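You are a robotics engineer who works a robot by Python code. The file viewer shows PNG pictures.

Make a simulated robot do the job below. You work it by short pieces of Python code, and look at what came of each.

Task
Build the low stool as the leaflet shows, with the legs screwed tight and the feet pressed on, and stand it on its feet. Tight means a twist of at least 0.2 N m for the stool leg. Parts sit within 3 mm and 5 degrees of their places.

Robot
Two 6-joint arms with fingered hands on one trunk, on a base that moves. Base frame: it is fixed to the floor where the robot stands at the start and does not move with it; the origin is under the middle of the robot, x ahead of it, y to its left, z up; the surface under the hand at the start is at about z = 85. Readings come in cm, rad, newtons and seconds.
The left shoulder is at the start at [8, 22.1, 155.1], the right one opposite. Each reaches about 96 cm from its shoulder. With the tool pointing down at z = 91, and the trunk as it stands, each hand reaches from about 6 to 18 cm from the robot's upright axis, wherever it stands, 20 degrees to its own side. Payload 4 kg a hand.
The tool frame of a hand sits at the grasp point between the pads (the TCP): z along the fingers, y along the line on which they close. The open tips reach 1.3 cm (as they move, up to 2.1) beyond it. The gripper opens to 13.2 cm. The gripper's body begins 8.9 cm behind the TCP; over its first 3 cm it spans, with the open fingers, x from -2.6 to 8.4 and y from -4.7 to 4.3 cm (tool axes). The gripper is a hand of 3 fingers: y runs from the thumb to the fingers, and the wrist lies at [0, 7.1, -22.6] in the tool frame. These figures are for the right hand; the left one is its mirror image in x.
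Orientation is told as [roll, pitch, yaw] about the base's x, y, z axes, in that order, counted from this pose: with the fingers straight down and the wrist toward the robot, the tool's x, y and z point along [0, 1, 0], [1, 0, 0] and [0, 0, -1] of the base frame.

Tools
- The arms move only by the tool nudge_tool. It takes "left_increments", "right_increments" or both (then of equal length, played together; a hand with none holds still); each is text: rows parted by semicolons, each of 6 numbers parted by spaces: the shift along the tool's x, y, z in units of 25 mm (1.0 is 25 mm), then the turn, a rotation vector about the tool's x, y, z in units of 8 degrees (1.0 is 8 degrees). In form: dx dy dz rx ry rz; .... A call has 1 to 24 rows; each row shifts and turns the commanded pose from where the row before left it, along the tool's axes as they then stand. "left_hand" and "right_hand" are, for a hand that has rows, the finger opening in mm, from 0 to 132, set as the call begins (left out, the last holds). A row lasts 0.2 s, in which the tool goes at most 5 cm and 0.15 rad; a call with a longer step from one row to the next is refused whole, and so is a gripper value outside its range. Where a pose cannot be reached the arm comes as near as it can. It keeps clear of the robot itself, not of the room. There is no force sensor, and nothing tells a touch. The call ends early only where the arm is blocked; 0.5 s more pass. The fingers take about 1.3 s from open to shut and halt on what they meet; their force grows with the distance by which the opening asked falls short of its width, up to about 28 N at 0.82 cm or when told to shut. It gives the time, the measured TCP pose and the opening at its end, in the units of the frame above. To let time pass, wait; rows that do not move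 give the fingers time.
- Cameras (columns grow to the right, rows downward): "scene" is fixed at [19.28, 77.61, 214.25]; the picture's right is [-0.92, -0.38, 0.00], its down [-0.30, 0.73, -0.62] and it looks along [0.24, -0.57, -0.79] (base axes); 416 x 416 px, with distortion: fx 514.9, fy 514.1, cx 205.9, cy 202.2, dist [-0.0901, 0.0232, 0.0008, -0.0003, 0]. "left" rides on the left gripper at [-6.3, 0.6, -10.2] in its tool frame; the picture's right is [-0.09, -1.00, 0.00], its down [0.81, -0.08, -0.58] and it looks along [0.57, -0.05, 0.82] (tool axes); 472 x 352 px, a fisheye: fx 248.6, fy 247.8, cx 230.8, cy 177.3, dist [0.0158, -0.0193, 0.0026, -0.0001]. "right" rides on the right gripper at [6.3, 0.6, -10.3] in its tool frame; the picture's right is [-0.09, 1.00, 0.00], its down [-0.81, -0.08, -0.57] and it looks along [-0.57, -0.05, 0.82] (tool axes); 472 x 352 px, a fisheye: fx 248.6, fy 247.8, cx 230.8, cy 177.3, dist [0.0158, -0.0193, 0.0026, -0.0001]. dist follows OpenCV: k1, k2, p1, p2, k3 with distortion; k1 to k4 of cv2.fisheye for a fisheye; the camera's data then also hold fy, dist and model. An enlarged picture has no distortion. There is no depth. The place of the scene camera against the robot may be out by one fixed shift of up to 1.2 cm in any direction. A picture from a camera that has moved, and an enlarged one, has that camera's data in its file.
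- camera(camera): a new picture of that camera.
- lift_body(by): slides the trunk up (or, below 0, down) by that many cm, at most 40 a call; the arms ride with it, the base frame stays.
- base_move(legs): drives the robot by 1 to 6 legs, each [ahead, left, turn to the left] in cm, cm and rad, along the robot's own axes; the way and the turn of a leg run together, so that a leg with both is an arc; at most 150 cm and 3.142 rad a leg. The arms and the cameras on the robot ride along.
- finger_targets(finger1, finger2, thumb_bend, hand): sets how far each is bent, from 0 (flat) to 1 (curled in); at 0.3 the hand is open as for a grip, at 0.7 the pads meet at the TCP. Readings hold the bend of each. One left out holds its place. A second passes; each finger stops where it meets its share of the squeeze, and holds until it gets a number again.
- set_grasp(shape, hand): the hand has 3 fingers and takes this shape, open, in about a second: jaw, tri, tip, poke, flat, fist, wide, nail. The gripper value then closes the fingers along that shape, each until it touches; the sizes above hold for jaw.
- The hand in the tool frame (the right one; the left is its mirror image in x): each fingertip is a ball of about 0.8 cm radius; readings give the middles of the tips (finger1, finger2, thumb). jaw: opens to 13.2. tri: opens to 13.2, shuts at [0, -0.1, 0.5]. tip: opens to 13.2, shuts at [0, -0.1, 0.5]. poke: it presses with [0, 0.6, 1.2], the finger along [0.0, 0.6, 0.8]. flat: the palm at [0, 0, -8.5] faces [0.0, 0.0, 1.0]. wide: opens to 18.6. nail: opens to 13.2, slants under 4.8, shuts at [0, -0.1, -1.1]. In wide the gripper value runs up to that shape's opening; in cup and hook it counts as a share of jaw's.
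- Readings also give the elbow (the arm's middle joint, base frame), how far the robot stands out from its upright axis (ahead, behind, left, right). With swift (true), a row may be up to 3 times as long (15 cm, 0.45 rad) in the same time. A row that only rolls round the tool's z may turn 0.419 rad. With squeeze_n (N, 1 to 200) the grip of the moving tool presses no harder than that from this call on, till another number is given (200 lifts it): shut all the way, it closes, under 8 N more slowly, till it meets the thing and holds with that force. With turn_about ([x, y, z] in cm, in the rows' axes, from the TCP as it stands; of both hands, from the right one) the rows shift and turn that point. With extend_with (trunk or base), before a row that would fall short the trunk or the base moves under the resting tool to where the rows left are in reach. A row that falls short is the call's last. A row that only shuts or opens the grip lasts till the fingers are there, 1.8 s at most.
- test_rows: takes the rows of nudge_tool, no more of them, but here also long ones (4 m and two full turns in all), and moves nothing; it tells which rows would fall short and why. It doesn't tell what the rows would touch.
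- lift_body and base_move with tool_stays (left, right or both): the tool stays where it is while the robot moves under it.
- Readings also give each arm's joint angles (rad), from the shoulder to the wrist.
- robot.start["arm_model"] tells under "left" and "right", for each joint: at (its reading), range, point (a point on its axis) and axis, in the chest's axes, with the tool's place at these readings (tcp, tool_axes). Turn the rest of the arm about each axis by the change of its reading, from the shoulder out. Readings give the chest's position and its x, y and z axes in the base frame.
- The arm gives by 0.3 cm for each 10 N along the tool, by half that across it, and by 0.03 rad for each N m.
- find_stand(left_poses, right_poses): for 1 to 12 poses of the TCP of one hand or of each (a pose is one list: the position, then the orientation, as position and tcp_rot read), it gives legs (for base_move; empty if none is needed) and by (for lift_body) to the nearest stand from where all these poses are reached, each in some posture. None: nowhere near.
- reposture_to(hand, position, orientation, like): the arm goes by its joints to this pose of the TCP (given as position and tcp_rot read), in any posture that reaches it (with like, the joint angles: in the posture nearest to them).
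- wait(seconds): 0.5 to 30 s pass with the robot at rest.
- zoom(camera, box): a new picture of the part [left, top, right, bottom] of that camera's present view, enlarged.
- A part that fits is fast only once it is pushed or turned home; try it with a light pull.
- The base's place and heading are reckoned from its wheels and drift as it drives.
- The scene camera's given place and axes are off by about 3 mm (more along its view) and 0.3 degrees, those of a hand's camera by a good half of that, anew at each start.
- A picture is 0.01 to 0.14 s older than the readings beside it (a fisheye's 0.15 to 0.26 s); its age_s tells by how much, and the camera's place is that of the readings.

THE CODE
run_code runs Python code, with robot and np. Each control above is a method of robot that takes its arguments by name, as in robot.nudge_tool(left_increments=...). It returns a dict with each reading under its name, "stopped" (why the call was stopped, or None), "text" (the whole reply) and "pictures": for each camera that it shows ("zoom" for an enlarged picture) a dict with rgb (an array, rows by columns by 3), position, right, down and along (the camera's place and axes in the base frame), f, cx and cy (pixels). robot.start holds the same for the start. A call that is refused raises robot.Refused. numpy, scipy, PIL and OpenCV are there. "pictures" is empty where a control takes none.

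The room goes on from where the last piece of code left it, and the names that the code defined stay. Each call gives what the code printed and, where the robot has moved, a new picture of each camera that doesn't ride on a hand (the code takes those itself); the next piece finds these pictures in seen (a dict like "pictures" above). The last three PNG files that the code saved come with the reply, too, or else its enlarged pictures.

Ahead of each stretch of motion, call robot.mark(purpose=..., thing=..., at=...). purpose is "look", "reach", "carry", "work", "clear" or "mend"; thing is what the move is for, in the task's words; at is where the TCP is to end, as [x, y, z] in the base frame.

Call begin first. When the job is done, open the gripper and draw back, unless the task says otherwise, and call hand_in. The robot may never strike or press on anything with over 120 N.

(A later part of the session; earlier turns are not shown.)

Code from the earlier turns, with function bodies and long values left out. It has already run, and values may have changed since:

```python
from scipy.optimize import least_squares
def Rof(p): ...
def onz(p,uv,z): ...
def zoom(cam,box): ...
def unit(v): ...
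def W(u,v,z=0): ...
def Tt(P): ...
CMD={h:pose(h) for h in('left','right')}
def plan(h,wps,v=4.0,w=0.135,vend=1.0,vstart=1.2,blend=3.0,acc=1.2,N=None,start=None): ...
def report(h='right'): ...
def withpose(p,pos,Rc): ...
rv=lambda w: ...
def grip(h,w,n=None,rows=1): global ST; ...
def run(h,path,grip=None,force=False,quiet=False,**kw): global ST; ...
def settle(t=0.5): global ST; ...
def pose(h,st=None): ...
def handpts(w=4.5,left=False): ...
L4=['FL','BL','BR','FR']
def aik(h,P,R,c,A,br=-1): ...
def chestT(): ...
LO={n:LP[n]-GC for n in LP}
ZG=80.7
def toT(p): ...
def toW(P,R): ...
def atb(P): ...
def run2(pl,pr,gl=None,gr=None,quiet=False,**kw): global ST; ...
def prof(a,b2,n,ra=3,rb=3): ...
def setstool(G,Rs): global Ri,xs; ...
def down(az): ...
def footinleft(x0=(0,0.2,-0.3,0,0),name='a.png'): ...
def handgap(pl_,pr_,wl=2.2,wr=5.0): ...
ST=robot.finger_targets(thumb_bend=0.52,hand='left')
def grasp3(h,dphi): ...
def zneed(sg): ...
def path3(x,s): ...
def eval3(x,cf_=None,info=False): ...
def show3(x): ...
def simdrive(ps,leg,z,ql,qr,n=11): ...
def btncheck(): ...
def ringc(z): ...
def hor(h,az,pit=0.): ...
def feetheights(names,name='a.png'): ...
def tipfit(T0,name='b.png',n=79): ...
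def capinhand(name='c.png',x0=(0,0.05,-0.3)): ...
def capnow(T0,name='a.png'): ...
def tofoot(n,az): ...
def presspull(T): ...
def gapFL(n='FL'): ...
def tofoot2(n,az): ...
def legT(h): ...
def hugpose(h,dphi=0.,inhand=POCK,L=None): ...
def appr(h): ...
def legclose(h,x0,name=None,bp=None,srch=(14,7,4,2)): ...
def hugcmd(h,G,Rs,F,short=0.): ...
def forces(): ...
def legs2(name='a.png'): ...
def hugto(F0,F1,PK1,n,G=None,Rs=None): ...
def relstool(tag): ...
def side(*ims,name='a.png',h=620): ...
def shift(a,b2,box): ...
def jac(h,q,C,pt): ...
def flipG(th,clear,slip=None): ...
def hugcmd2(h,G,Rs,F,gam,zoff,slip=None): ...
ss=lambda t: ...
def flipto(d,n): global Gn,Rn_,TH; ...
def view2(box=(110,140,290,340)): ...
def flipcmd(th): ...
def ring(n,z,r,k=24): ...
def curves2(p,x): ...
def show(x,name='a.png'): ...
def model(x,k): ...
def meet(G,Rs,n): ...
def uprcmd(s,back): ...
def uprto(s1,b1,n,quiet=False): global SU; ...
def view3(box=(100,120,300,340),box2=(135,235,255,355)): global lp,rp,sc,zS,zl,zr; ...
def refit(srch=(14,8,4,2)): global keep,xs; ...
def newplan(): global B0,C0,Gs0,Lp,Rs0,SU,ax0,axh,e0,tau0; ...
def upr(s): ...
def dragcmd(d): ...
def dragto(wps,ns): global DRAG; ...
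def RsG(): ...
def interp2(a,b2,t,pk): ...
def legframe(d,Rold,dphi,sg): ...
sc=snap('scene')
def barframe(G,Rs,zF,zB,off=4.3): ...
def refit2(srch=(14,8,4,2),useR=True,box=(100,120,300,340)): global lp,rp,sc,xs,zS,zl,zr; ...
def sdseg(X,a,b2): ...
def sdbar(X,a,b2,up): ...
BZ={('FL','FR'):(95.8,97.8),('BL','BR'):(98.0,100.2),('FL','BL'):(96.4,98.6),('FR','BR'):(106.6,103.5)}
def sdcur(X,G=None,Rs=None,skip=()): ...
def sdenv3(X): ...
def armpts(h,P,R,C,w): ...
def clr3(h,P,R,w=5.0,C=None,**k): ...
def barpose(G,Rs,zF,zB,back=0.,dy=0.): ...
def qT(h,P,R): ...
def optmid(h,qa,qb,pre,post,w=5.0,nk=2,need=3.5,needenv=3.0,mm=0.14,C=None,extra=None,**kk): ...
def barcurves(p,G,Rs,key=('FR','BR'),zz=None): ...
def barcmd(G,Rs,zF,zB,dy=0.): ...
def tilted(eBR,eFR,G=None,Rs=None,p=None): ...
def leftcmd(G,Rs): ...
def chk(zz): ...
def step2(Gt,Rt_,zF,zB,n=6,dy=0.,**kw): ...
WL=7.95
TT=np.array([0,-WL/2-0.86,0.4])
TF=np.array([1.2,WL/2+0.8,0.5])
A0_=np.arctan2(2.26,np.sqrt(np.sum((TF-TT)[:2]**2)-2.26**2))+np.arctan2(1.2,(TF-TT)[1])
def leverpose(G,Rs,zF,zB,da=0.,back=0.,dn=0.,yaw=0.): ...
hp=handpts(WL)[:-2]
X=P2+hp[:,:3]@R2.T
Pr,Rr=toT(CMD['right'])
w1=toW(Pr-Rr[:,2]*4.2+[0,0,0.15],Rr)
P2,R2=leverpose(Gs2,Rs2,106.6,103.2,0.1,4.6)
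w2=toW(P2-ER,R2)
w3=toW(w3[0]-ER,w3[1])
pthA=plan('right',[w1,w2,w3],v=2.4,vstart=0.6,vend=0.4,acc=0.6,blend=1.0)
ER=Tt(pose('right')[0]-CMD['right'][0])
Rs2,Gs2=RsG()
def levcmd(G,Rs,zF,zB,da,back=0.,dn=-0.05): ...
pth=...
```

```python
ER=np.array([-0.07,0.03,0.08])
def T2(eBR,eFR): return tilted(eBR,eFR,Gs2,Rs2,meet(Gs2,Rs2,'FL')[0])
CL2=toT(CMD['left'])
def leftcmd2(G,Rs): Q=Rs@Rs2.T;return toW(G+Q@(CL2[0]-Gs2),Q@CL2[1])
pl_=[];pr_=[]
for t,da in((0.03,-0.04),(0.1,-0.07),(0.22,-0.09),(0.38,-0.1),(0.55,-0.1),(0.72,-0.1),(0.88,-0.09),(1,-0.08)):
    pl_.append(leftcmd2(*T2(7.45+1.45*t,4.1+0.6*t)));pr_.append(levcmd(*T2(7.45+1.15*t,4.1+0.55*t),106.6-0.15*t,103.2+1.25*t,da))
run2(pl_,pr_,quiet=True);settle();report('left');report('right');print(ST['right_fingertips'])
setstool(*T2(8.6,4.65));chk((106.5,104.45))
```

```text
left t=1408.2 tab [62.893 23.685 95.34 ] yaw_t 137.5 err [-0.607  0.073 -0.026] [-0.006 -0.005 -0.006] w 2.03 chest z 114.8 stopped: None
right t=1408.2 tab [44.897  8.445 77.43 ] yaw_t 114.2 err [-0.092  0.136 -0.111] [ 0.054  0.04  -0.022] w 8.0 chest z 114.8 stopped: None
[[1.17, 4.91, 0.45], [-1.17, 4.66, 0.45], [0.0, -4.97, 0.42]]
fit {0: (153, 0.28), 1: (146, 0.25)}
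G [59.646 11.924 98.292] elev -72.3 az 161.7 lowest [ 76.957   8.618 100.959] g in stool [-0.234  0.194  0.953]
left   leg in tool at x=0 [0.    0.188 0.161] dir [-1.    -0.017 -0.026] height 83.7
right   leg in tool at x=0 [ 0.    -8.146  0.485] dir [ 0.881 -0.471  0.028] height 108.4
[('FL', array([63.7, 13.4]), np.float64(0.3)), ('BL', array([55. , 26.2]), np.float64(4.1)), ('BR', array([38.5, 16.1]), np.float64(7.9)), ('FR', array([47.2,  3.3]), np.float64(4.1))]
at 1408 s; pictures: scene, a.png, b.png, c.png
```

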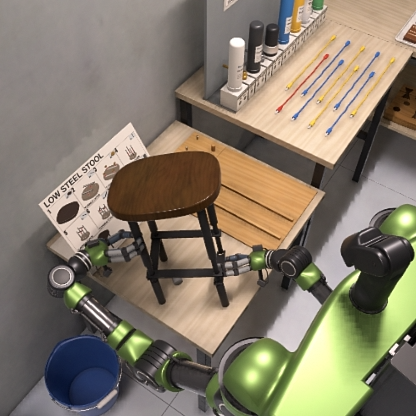

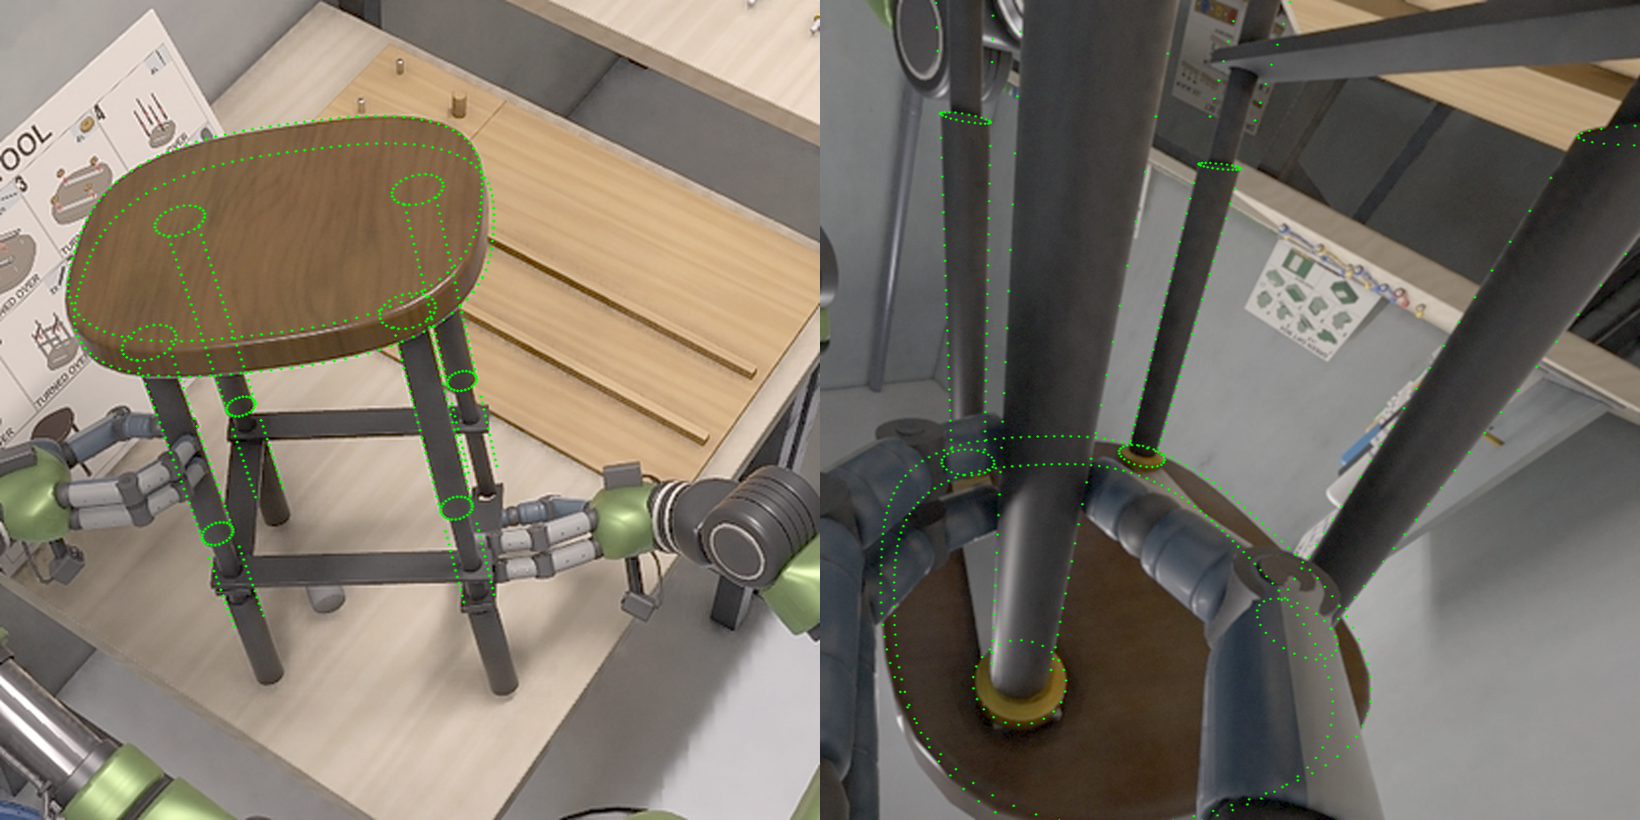

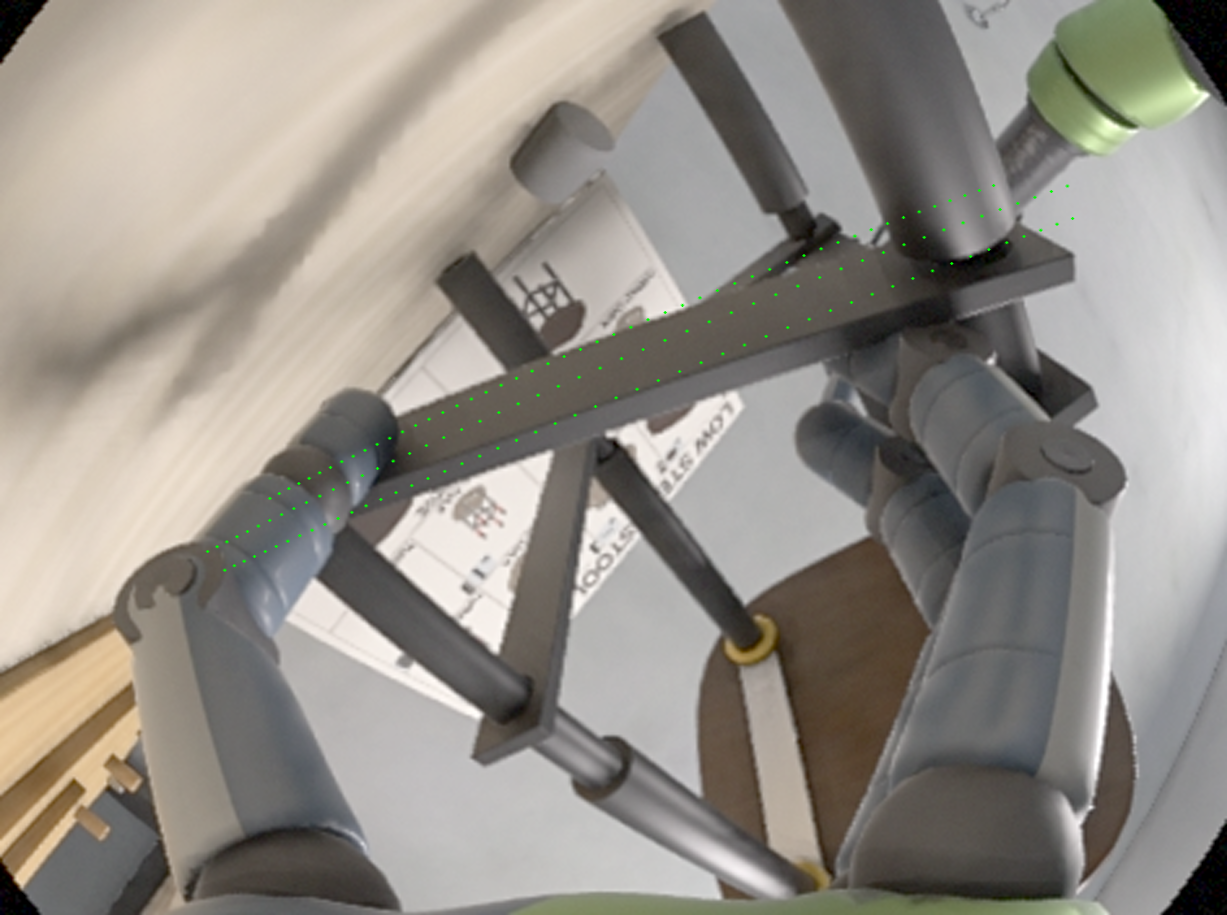

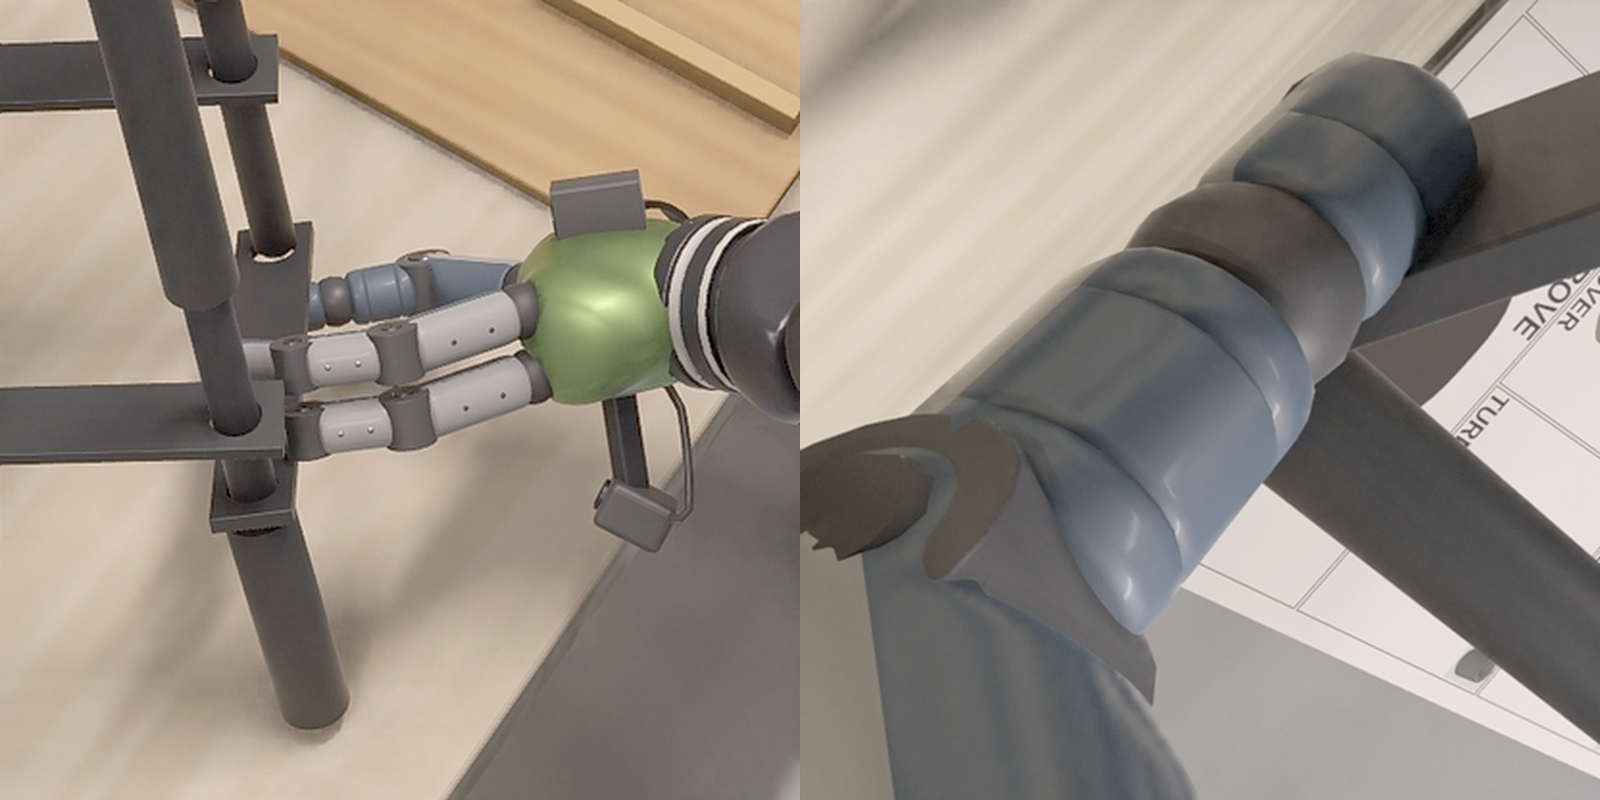

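```python
def levmore(da,dn=0.,n=5,dl=None):
    P_,R_=toT(CMD['right']);f=P_+R_@TF;Rs,G=RsG();nb=-Rs[:,2];Pl,Rl=toT(CMD['left'])
    pr_=[];pl_=[]
    for t in prof(0,1,n,1.5,1.5):
        R2=R_@rv([0,0,da*t]);pr_.append(toW(f+nb*dn*t-R2@TF,R2));pl_.append(toW(Pl+(np.array(dl)*t if dl is not None else 0),Rl))
    print('thumb moves',toT(pr_[-1])[0]+toT(pr_[-1])[1]@TT-P_-R_@TT)
    run2(pl_,pr_,quiet=True);settle();report('left');report('right');print(ST['right_fingertips'],ST['left_fingertips'])
R_=toT(CMD['right'])[1];print((R_@rv([0,0,0.1])@(TT-TF)-R_@(TT-TF)))
```

```text
[-0.455  0.342 -0.783]
at 1408 s; pictures: none, as the robot has not moved
```

```python
levmore(-0.09,dn=0.0,n=6);chk((106.6,103.2))
```

```text
thumb moves [ 0.376 -0.245  0.747]
left t=1410.5 tab [63.217 23.539 95.37 ] yaw_t 137.8 err [-0.282 -0.073  0.004] [-0.004 -0.005 -0.002] w 2.02 chest z 114.99 stopped: None
right t=1410.5 tab [45.117  8.098 78.23 ] yaw_t 117.0 err [-0.039 -0.129  0.287] [ 0.011  0.005 -0.012] w 7.84 chest z 114.99 stopped: None
[[1.2, 4.76, 0.48], [-1.17, 4.66, 0.45], [-0.04, -4.64, 0.52]] [[-1.22, 1.7, 0.47], [1.27, 1.79, 0.45], [0.02, -1.72, 0.38]]
fit {0: (150, 0.31), 1: (146, 0.25)}
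G [59.947 11.698 98.247] elev -72.3 az 160.5 lowest [ 77.235   8.275 100.92 ] g in stool [-0.237  0.191  0.953]
left   leg in tool at x=0 [0.    0.093 0.189] dir [-0.999 -0.014 -0.032] height 83.7
right   leg in tool at x=0 [ 0.    -7.629  0.829] dir [ 0.942 -0.335  0.028] height 106.2
[('FL', array([64. , 13.3]), np.float64(0.3)), ('BL', array([55.4, 26.2]), np.float64(4.1)), ('BR', array([38.9, 16.1]), np.float64(7.8)), ('FR', array([47.5,  3.3]), np.float64(4.0))]
at 1411 s; pictures: scene, a.png, b.png, c.png
```

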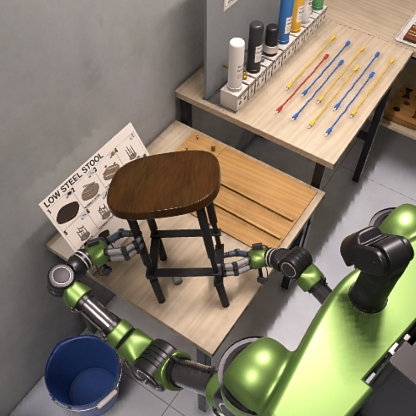

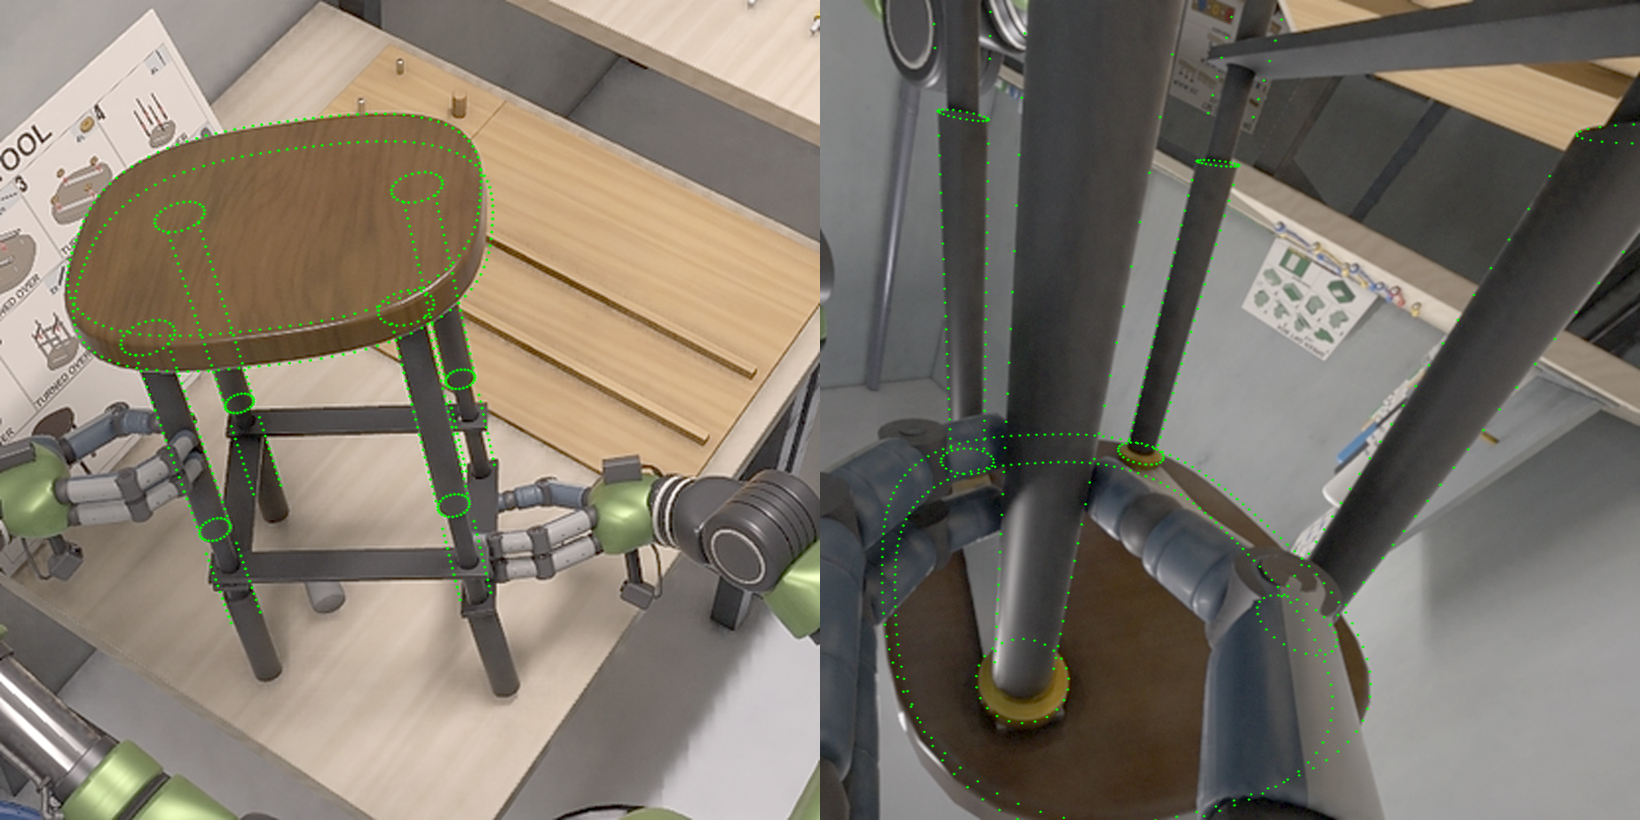

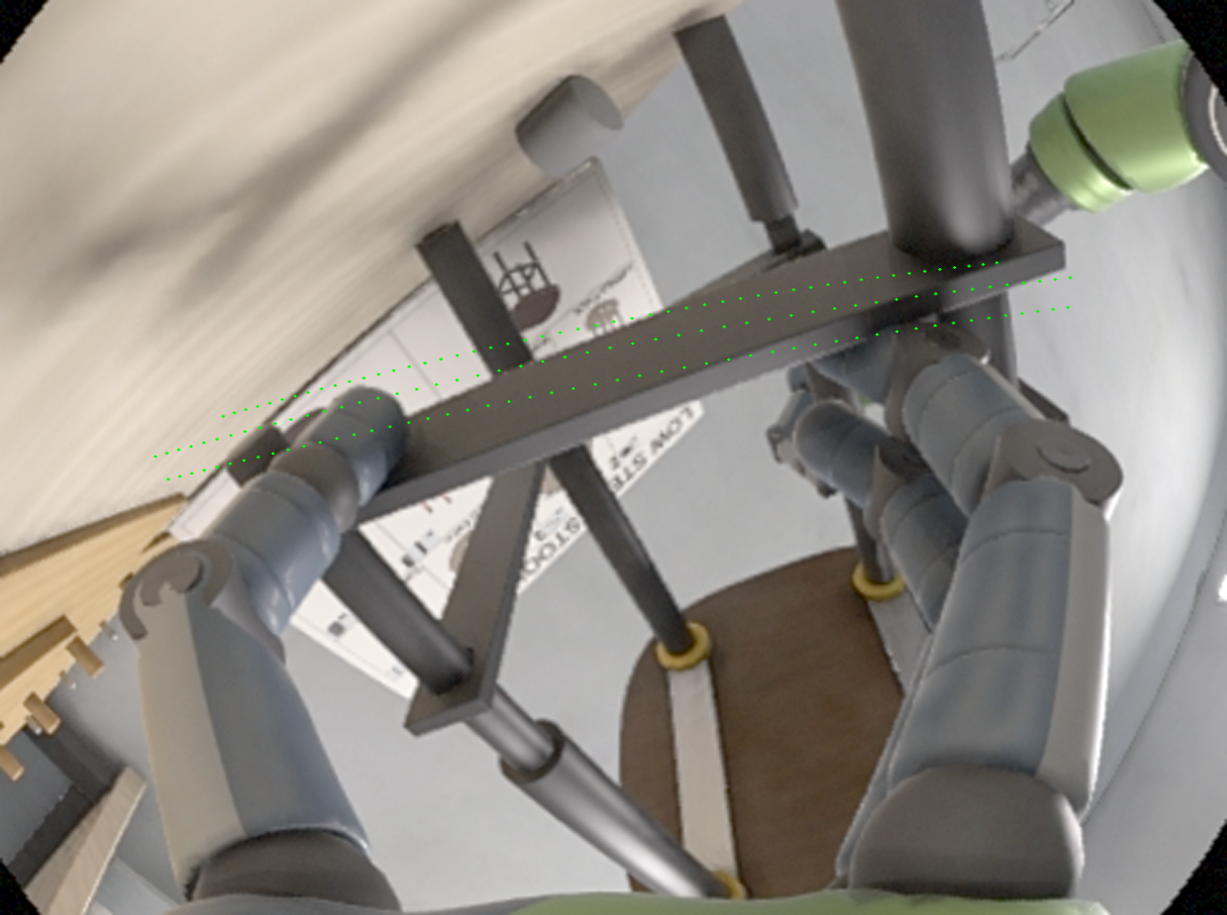

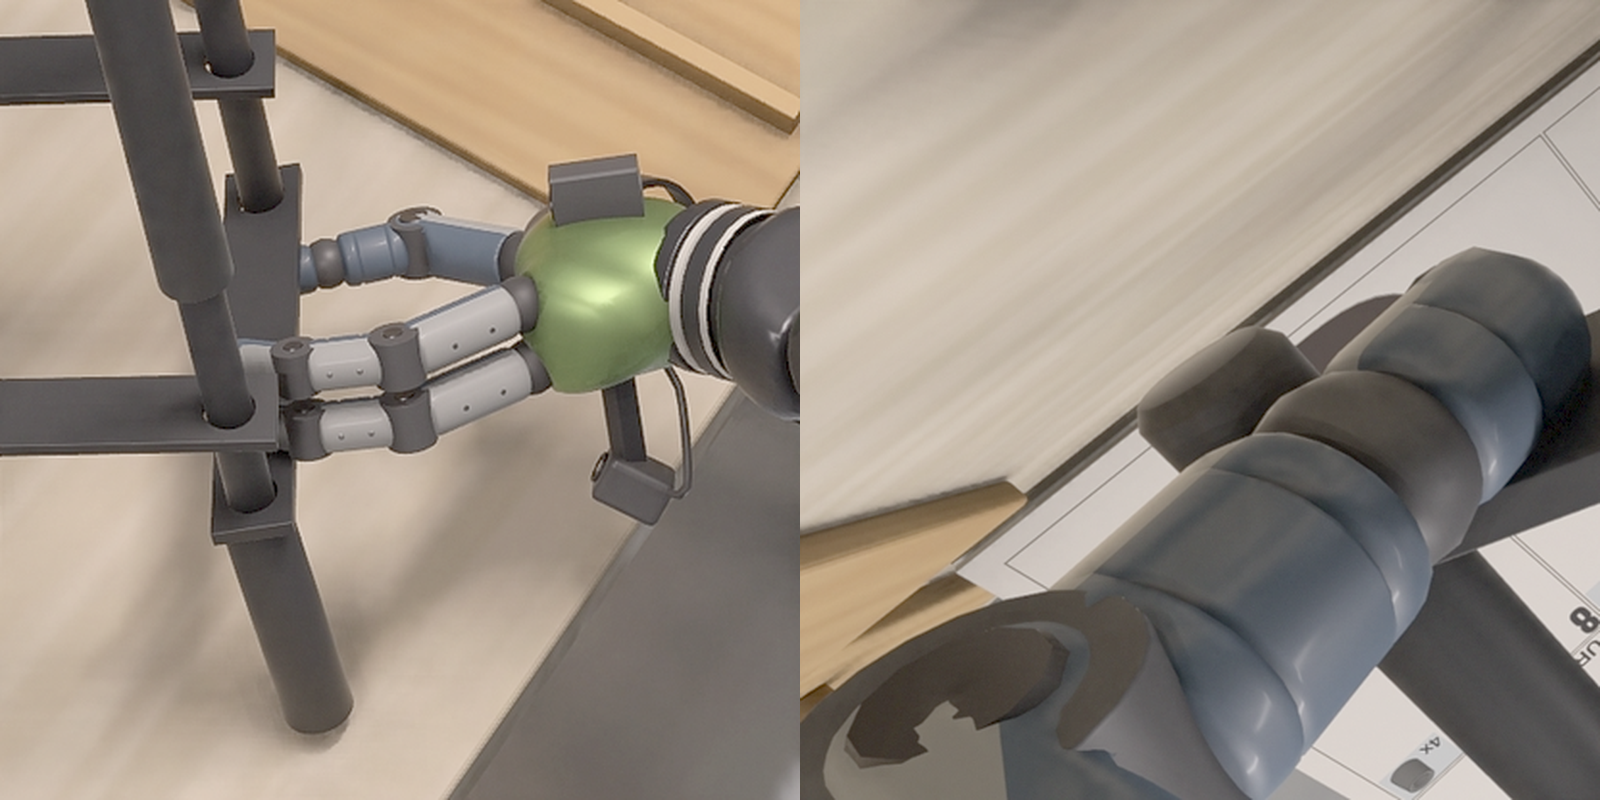

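```python
print(ST['right_bend'])
def thumbW(): P_,R_=toT(pose('right'));return P_+R_@np.array(ST['right_fingertips'][2])
Rs,G=RsG();tb=(thumbW()-G)@Rs;print('thumb in stool',tb[:2]-LO['FR'],tb[2]+ZG,'dir to BR',unit(LO['BR']-LO['FR']))
P_,R_=toT(CMD['right']);TT=np.array(ST['right_fingertips'][2]);t0=P_+R_@TT
pth=[toW(t0-(R_@rv([0,0,a]))@TT,R_@rv([0,0,a])) for a in(0.05,0.11,0.15)]
robot.mark(purpose='mend',thing='short bar (hold its end up)',at=atb(pth[-1][0]))
run('right',pth)
b0=ST['right_bend'];ST=robot.finger_targets(finger1=0.585,finger2=0.585,hand='right');report('right');print(ST['right_fingertips'],ST['right_bend'])
chk((104.3,103.8))
zz=withpose(zoom('scene',(195,225,275,315)),sc['position'],Rof(sc))
```

```text
[0.46, 0.46, 0.46]
thumb in stool [ 2.794 -0.363] 105.18277790663706 dir to BR [ 1.    -0.017]
right t=1411.8 tab [45.439  7.961 78.5  ] yaw_t 114.9 err [-0.057  0.005  0.014] [0.001 0.002 0.001] w 7.92 chest z 114.99 stopped: None
right t=1412.7 tab [45.458  7.966 78.51 ] yaw_t 115.0 err [-0.037  0.01   0.024] [0.001 0.002 0.003] w 6.25 chest z 114.99 stopped: None
[[1.21, 2.79, 0.48], [-1.21, 2.84, 0.56], [0.01, -4.93, 0.41]] [0.58, 0.58, 0.48]
fit {0: (151, 0.31), 1: (146, 0.26)}
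G [59.916 11.676 98.246] elev -72.4 az 160.1 lowest [ 77.192   8.217 100.949] g in stool [-0.237  0.189  0.953]
left   leg in tool at x=0 [0.    0.09  0.191] dir [-0.999 -0.015 -0.032] height 83.7
right   leg in tool at x=0 [ 0.    -7.851  0.668] dir [ 0.887 -0.46   0.037] height 106.9
[('FL', array([64.1, 13.3]), np.float64(0.3)), ('BL', array([55.4, 26.2]), np.float64(4.1)), ('BR', array([38.9, 16.2]), np.float64(7.8)), ('FR', array([47.5,  3.3]), np.float64(4.0))]
at 1413 s; pictures: scene, a.png, b.png, c.png
```

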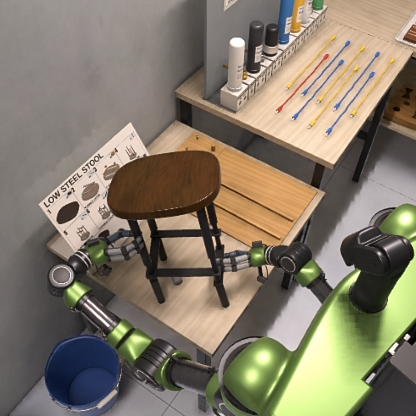

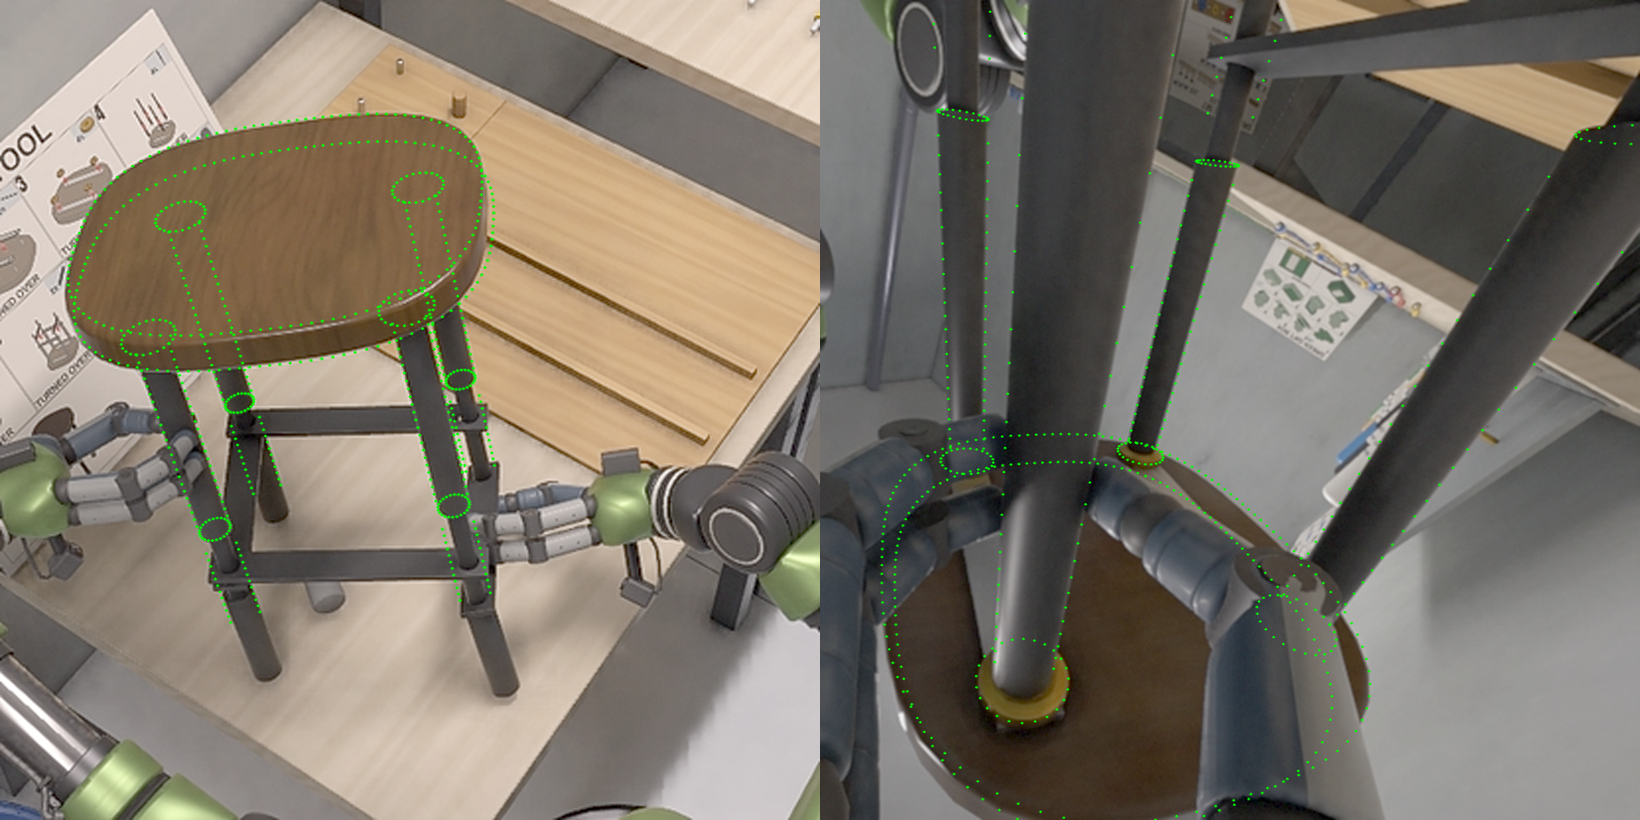

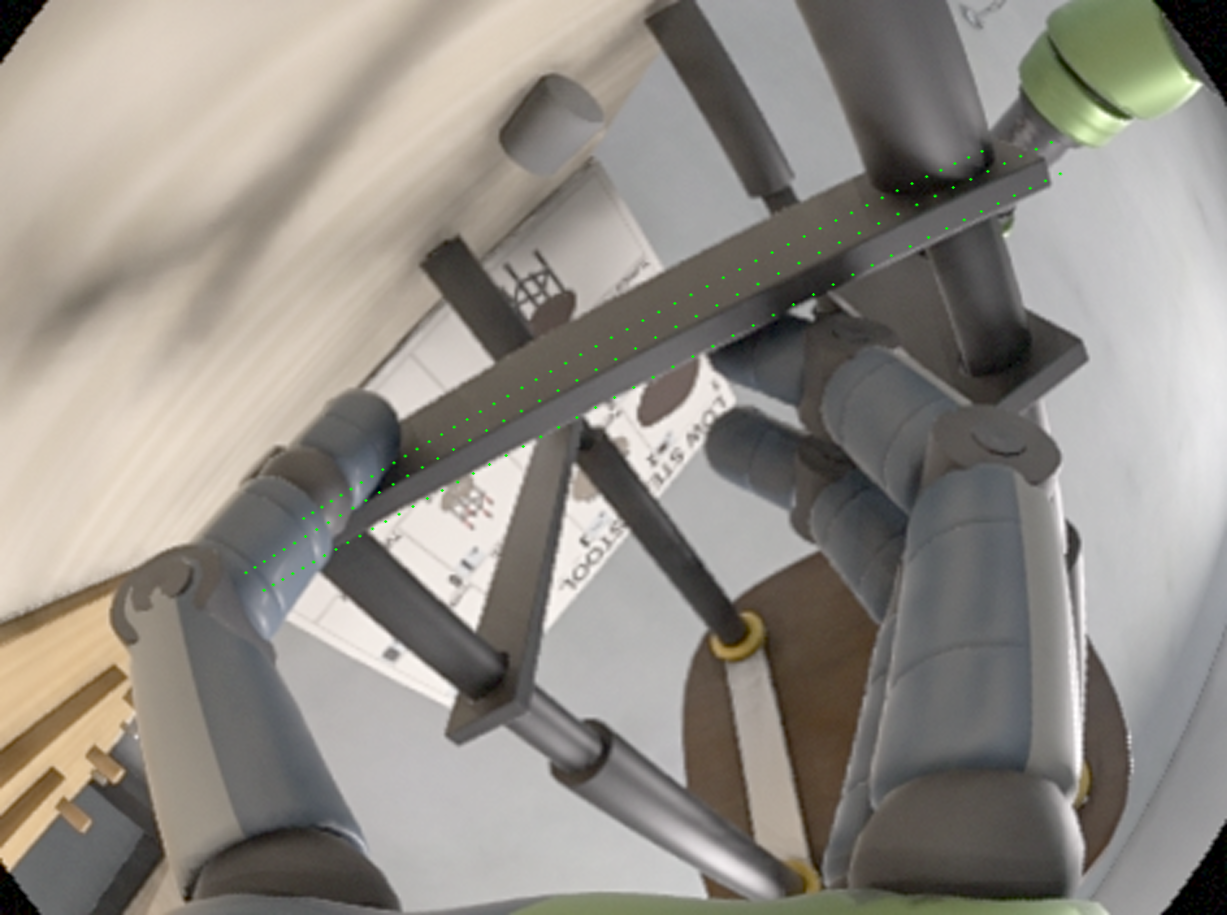

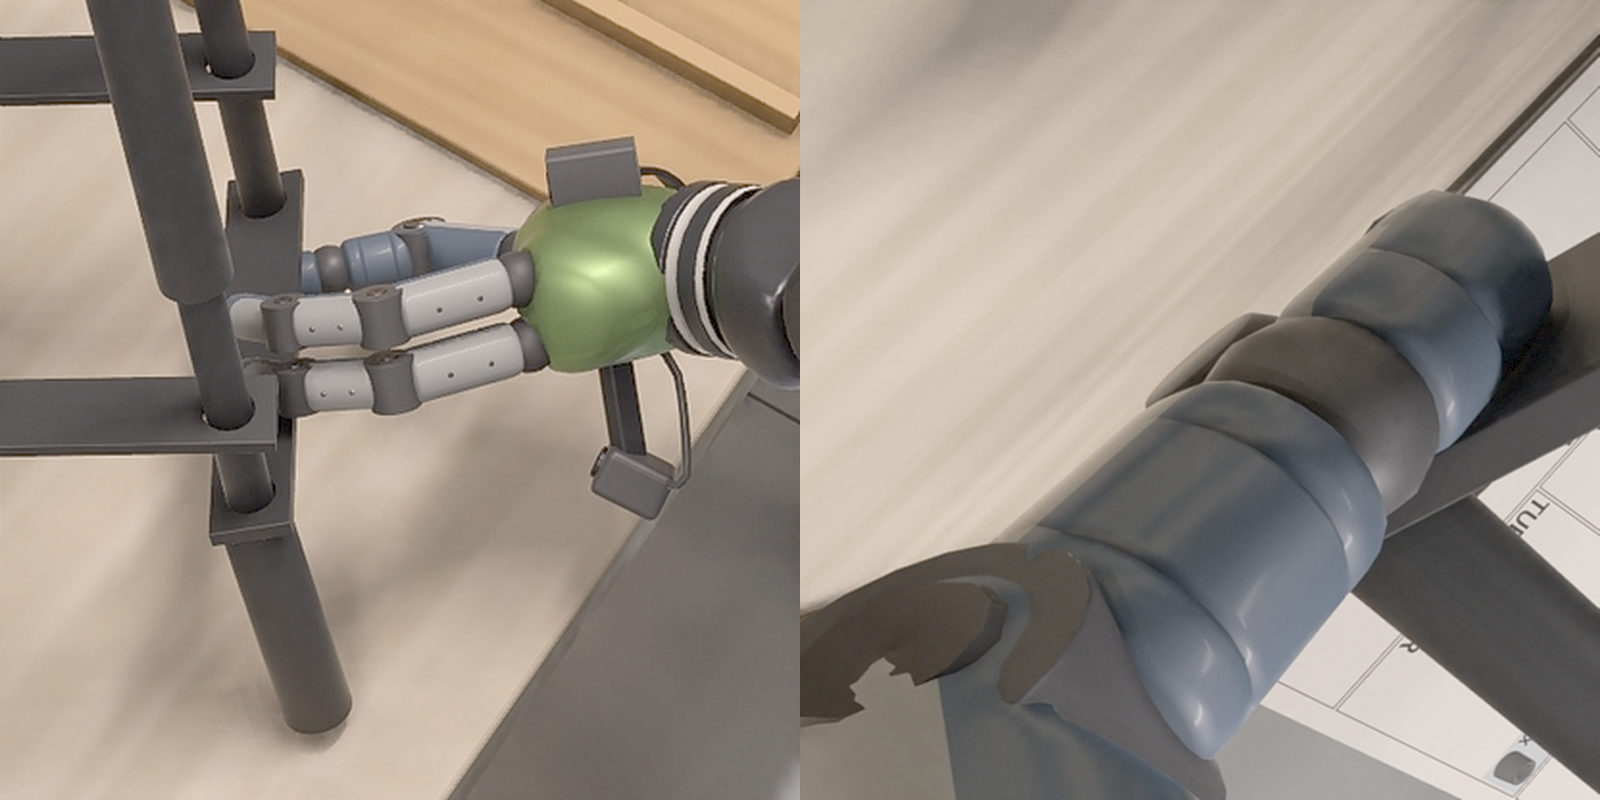

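```python
k=zz['rgb'].shape[0]/800;Bs=Tt(onz(zz,(321*k,712*k),70.4));print('sleeve bottom',Bs)
Rs2,Gs2=RsG();CL2=toT(CMD['left']);p2=meet(Gs2,Rs2,'FL')[0];print(meet(Gs2,Rs2,'BR'))
TT=np.array(ST['right_fingertips'][2]);Pb,Rb_=barframe(Gs2,Rs2,104.4,103.85,off=0);Pr,Rr=toT(CMD['right']);RREL=Rb_.T@Rr;TREL=Rb_.T@(Pr+Rr@TT-Pb);print(TREL,RREL[:,1])
def uprpose(eBL,eFR,eFL,dv):
    def T(x): Q=rv(x[:3]);return p2+Q@(Gs2-p2)+[0,0,x[3]],Q@Rs2
    B=meet(Gs2,Rs2,'BR')[0]
    r=least_squares(lambda x:[meet(*T(x),'BL')[1]-eBL,meet(*T(x),'FR')[1]-eFR,meet(*T(x),'FL')[1]-eFL,meet(*T(x),'BR')[0][1]-B[1]-dv],np.zeros(4));return T(r.x)
e2={n:meet(Gs2,Rs2,n)[1] for n in L4}
def uprall(s):
    eBL=np.interp(s,[0,0.12,0.45,1],[e2['BL'],e2['BL']-0.1,3.3,0]);eFR=np.interp(s,[0,0.12,0.45,1],[e2['FR'],e2['FR']-0.4,1.5,0]);eFL=e2['FL']*(1-s)
    G,Rs=uprpose(eBL,eFR,eFL,(Bs[1]-meet(Gs2,Rs2,'BR')[0][1])*min(1,s/0.12))
    zB=meet(G,Rs,'BR')[1]+96.05+0.3*s;zF=zB+0.55-0.7*min(1,s/0.15)
    Pb,Rb_=barframe(G,Rs,zF,zB,off=0);R2=Rb_@RREL@rv([0,0,0.08*min(1,s/0.2)]);t=Pb+Rb_@(TREL+[0,0,0.25*min(1,s/0.12)])
    Pl,Rl=toT(leftcmd2(G,Rs));Pl=Pl+np.array([-0.2,-0.07,0])*min(1,s/0.3)
    return G,Rs,toW(Pl,Rl),toW(t-R2@TT,R2),(zF,zB)
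for s in(0,0.12,0.3,0.45,0.7,1):
    G,Rs,cl,cr,zz_=uprall(s);print(s,[(n,meet(G,Rs,n)[0][:2].round(1),round(meet(G,Rs,n)[1],1)) for n in L4],np.round(zz_,1))
    print('    ',Tt(cl[0]).round(1),clr3('left',*toT(cl),2.2,G=G,Rs=Rs,skip=('BL',)),Tt(cr[0]).round(1),clr3('right',*toT(cr),7.9,G=G,Rs=Rs,skip=(('FR','BR'),('BL','BR'),('FL','FR'))))
```

```text
sleeve bottom [37.723 16.214 70.4  ]
(array([38.909, 16.159, 70.   ]), np.float64(7.76176479647306))
[ 2.51  -1.234 -0.257] [ 0.905  0.426 -0.003]
0 [('FL', array([64.1, 13.3]), np.float64(0.3)), ('BL', array([55.4, 26.2]), np.float64(4.1)), ('BR', array([38.9, 16.2]), np.float64(7.8)), ('FR', array([47.5,  3.3]), np.float64(4.0))] [104.4 103.8]
     [63.5 23.6 95.4] (8.6, 9.3, 0.44) [45.5  8.  78.5] (0.8, 3.9, 0.26)
0.12 [('FL', array([64.1, 13.3]), np.float64(0.3)), ('BL', array([55.5, 26.2]), np.float64(4.0)), ('BR', array([39. , 16.2]), np.float64(7.3)), ('FR', array([47.6,  3.3]), np.float64(3.6))] [103.4 103.4]
     [63.  23.4 95.4] (8.6, 9.6, 0.44) [45.8  8.  79. ] (0.6, 4.3, 0.26)
0.3 [('FL', array([64.1, 13.3]), np.float64(0.2)), ('BL', array([55.7, 26.2]), np.float64(3.6)), ('BR', array([39.4, 16.2]), np.float64(5.8)), ('FR', array([47.8,  3.3]), np.float64(2.4))] [101.8 102. ]
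     [61.6 23.1 95.4] (8.6, 10.8, 0.43) [45.7  7.7 79.4] (0.6, 4.4, 0.27)
0.45 [('FL', array([64.1, 13.3]), np.float64(0.2)), ('BL', array([55.8, 26.2]), np.float64(3.3)), ('BR', array([39.7, 16.2]), np.float64(4.6)), ('FR', array([47.9,  3.3]), np.float64(1.5))] [100.7 100.8]
     [60.4 22.8 95.3] (8.6, 11.8, 0.43) [45.4  7.6 79.5] (0.6, 3.9, 0.28)
0.7 [('FL', array([64.1, 13.3]), np.float64(0.1)), ('BL', array([56.1, 26.2]), np.float64(1.8)), ('BR', array([39.9, 16.2]), np.float64(2.5)), ('FR', array([47.9,  3.4]), np.float64(0.8))] [98.6 98.8]
     [58.6 24.4 94.2] (8.6, 13.4, 0.38) [44.9  8.2 80.4] (0.6, 4.0, 0.26)
1 [('FL', array([64.1, 13.3]), np.float64(-0.0)), ('BL', array([56.2, 26.1]), np.float64(-0.0)), ('BR', array([40. , 16.2]), np.float64(-0.0)), ('FR', array([47.9,  3.4]), np.float64(-0.0))] [96.2 96.3]
     [56.5 26.2 92.6] (8.6, 13.0, 0.26) [44.   9.  81.3] (0.6, 4.1, 0.24)
at 1413 s; pictures: none, as the robot has not moved
```

```python
def posefrom(eBL,eFR,eFL,B):
    def T(x): Q=rv(x[:3]);return p2+Q@(Gs2-p2)+x[3:6],Q@Rs2
    Rs,G=RsG();fl=meet(G,Rs,'FL')[0]
    r=least_squares(lambda x:[meet(*T(x),'BL')[1]-eBL,meet(*T(x),'FR')[1]-eFR,meet(*T(x),'FL')[1]-eFL,*(meet(*T(x),'BR')[0][:2]-B[:2]),meet(*T(x),'FL')[0][1]-fl[1]],np.zeros(6));return T(r.x)
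EL=np.array([-0.1,-0.05,0.07]);LREL=None
def leftrel():
    global LREL
    Rs,G=RsG();P_,R_=toT(pose('left'));LREL=(Rs.T@(P_-G),Rs.T@R_)
leftrel();ER=Tt(pose('right')[0]-CMD['right'][0])
def targets(G,Rs,dzF=-0.15):
    eB=meet(G,Rs,'BR')[1];zB=eB+96.05+0.3*(1-eB/7.8);zF=zB+dzF
    Pb,Rb_=barframe(G,Rs,zF,zB,off=0);R2=Rb_@RREL@rv([0,0,0.06]);t=Pb+Rb_@np.array([2.75,-1.17,0.0])
    return toW(G+Rs@LREL[0]-EL,Rs@LREL[1]),toW(t-R2@TT-ER,R2),(zF,zB)
def upstep(eBL,eFR,eFL,B,n=6,dzF=-0.15):
    G,Rs=posefrom(eBL,eFR,eFL,B);tl,tr_,zz_=targets(G,Rs,dzF);print('left',Tt(tl[0]-CMD['left'][0]),'right',Tt(tr_[0]-CMD['right'][0]),zz_)
    ts=prof(0,1,n,2,2)
    run2([interp2(CMD['left'],tl,t,np.zeros(3)) for t in ts],[interp2(CMD['right'],tr_,min(1,1.15*t),TT) for t in ts],quiet=True);settle();report('left');report('right')
    setstool(G,Rs);chk(zz_);Rs,G=RsG();tb=(thumbW()-G)@Rs;print('thumb in stool',tb[:2]-LO['FR'],tb[2]+ZG)
robot.mark(purpose='mend',thing='stool (set it upright on its legs)',at=atb(W(42,9,81.3)))
upstep(3.9,3.3,0.3,Bs+[0.2,0,0])
```

```text
left [-2.224 -0.263 -0.016] right [-0.966  0.126  0.792] (np.float64(102.82960457425577), np.float64(102.97960457425577))
left t=1415.3 tab [61.274 23.439 95.52 ] yaw_t 138.3 err [-0.002  0.09   0.17 ] [ 0.001 -0.001  0.007] w 2.06 chest z 114.94 stopped: None
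right t=1415.3 tab [44.295  8.132 79.12 ] yaw_t 115.7 err [-0.235  0.049 -0.158] [-0.004 -0.    -0.001] w 6.32 chest z 114.94 stopped: None
fit {0: (153, 0.41), 1: (144, 0.23)}
G [58.312 11.417 98.097] elev -74.0 az 156.4 lowest [ 75.267   7.551 101.368] g in stool [-0.231  0.151  0.961]
left   leg in tool at x=0 [ 0.    -0.052  0.152] dir [-0.999 -0.016 -0.03 ] height 83.8
right   leg in tool at x=0 [-0.    -8.89   1.194] dir [ 0.882 -0.47   0.036] height 106.3
[('FL', array([63.4, 13.5]), np.float64(0.4)), ('BL', array([54.5, 26.2]), np.float64(4.0)), ('BR', array([38.5, 15.7]), np.float64(6.9)), ('FR', array([47.4,  3.1]), np.float64(3.3))]
thumb in stool [ 3.46  -0.831] 104.45083654697734
at 1415 s; pictures: scene, a.png, b.png, c.png
```

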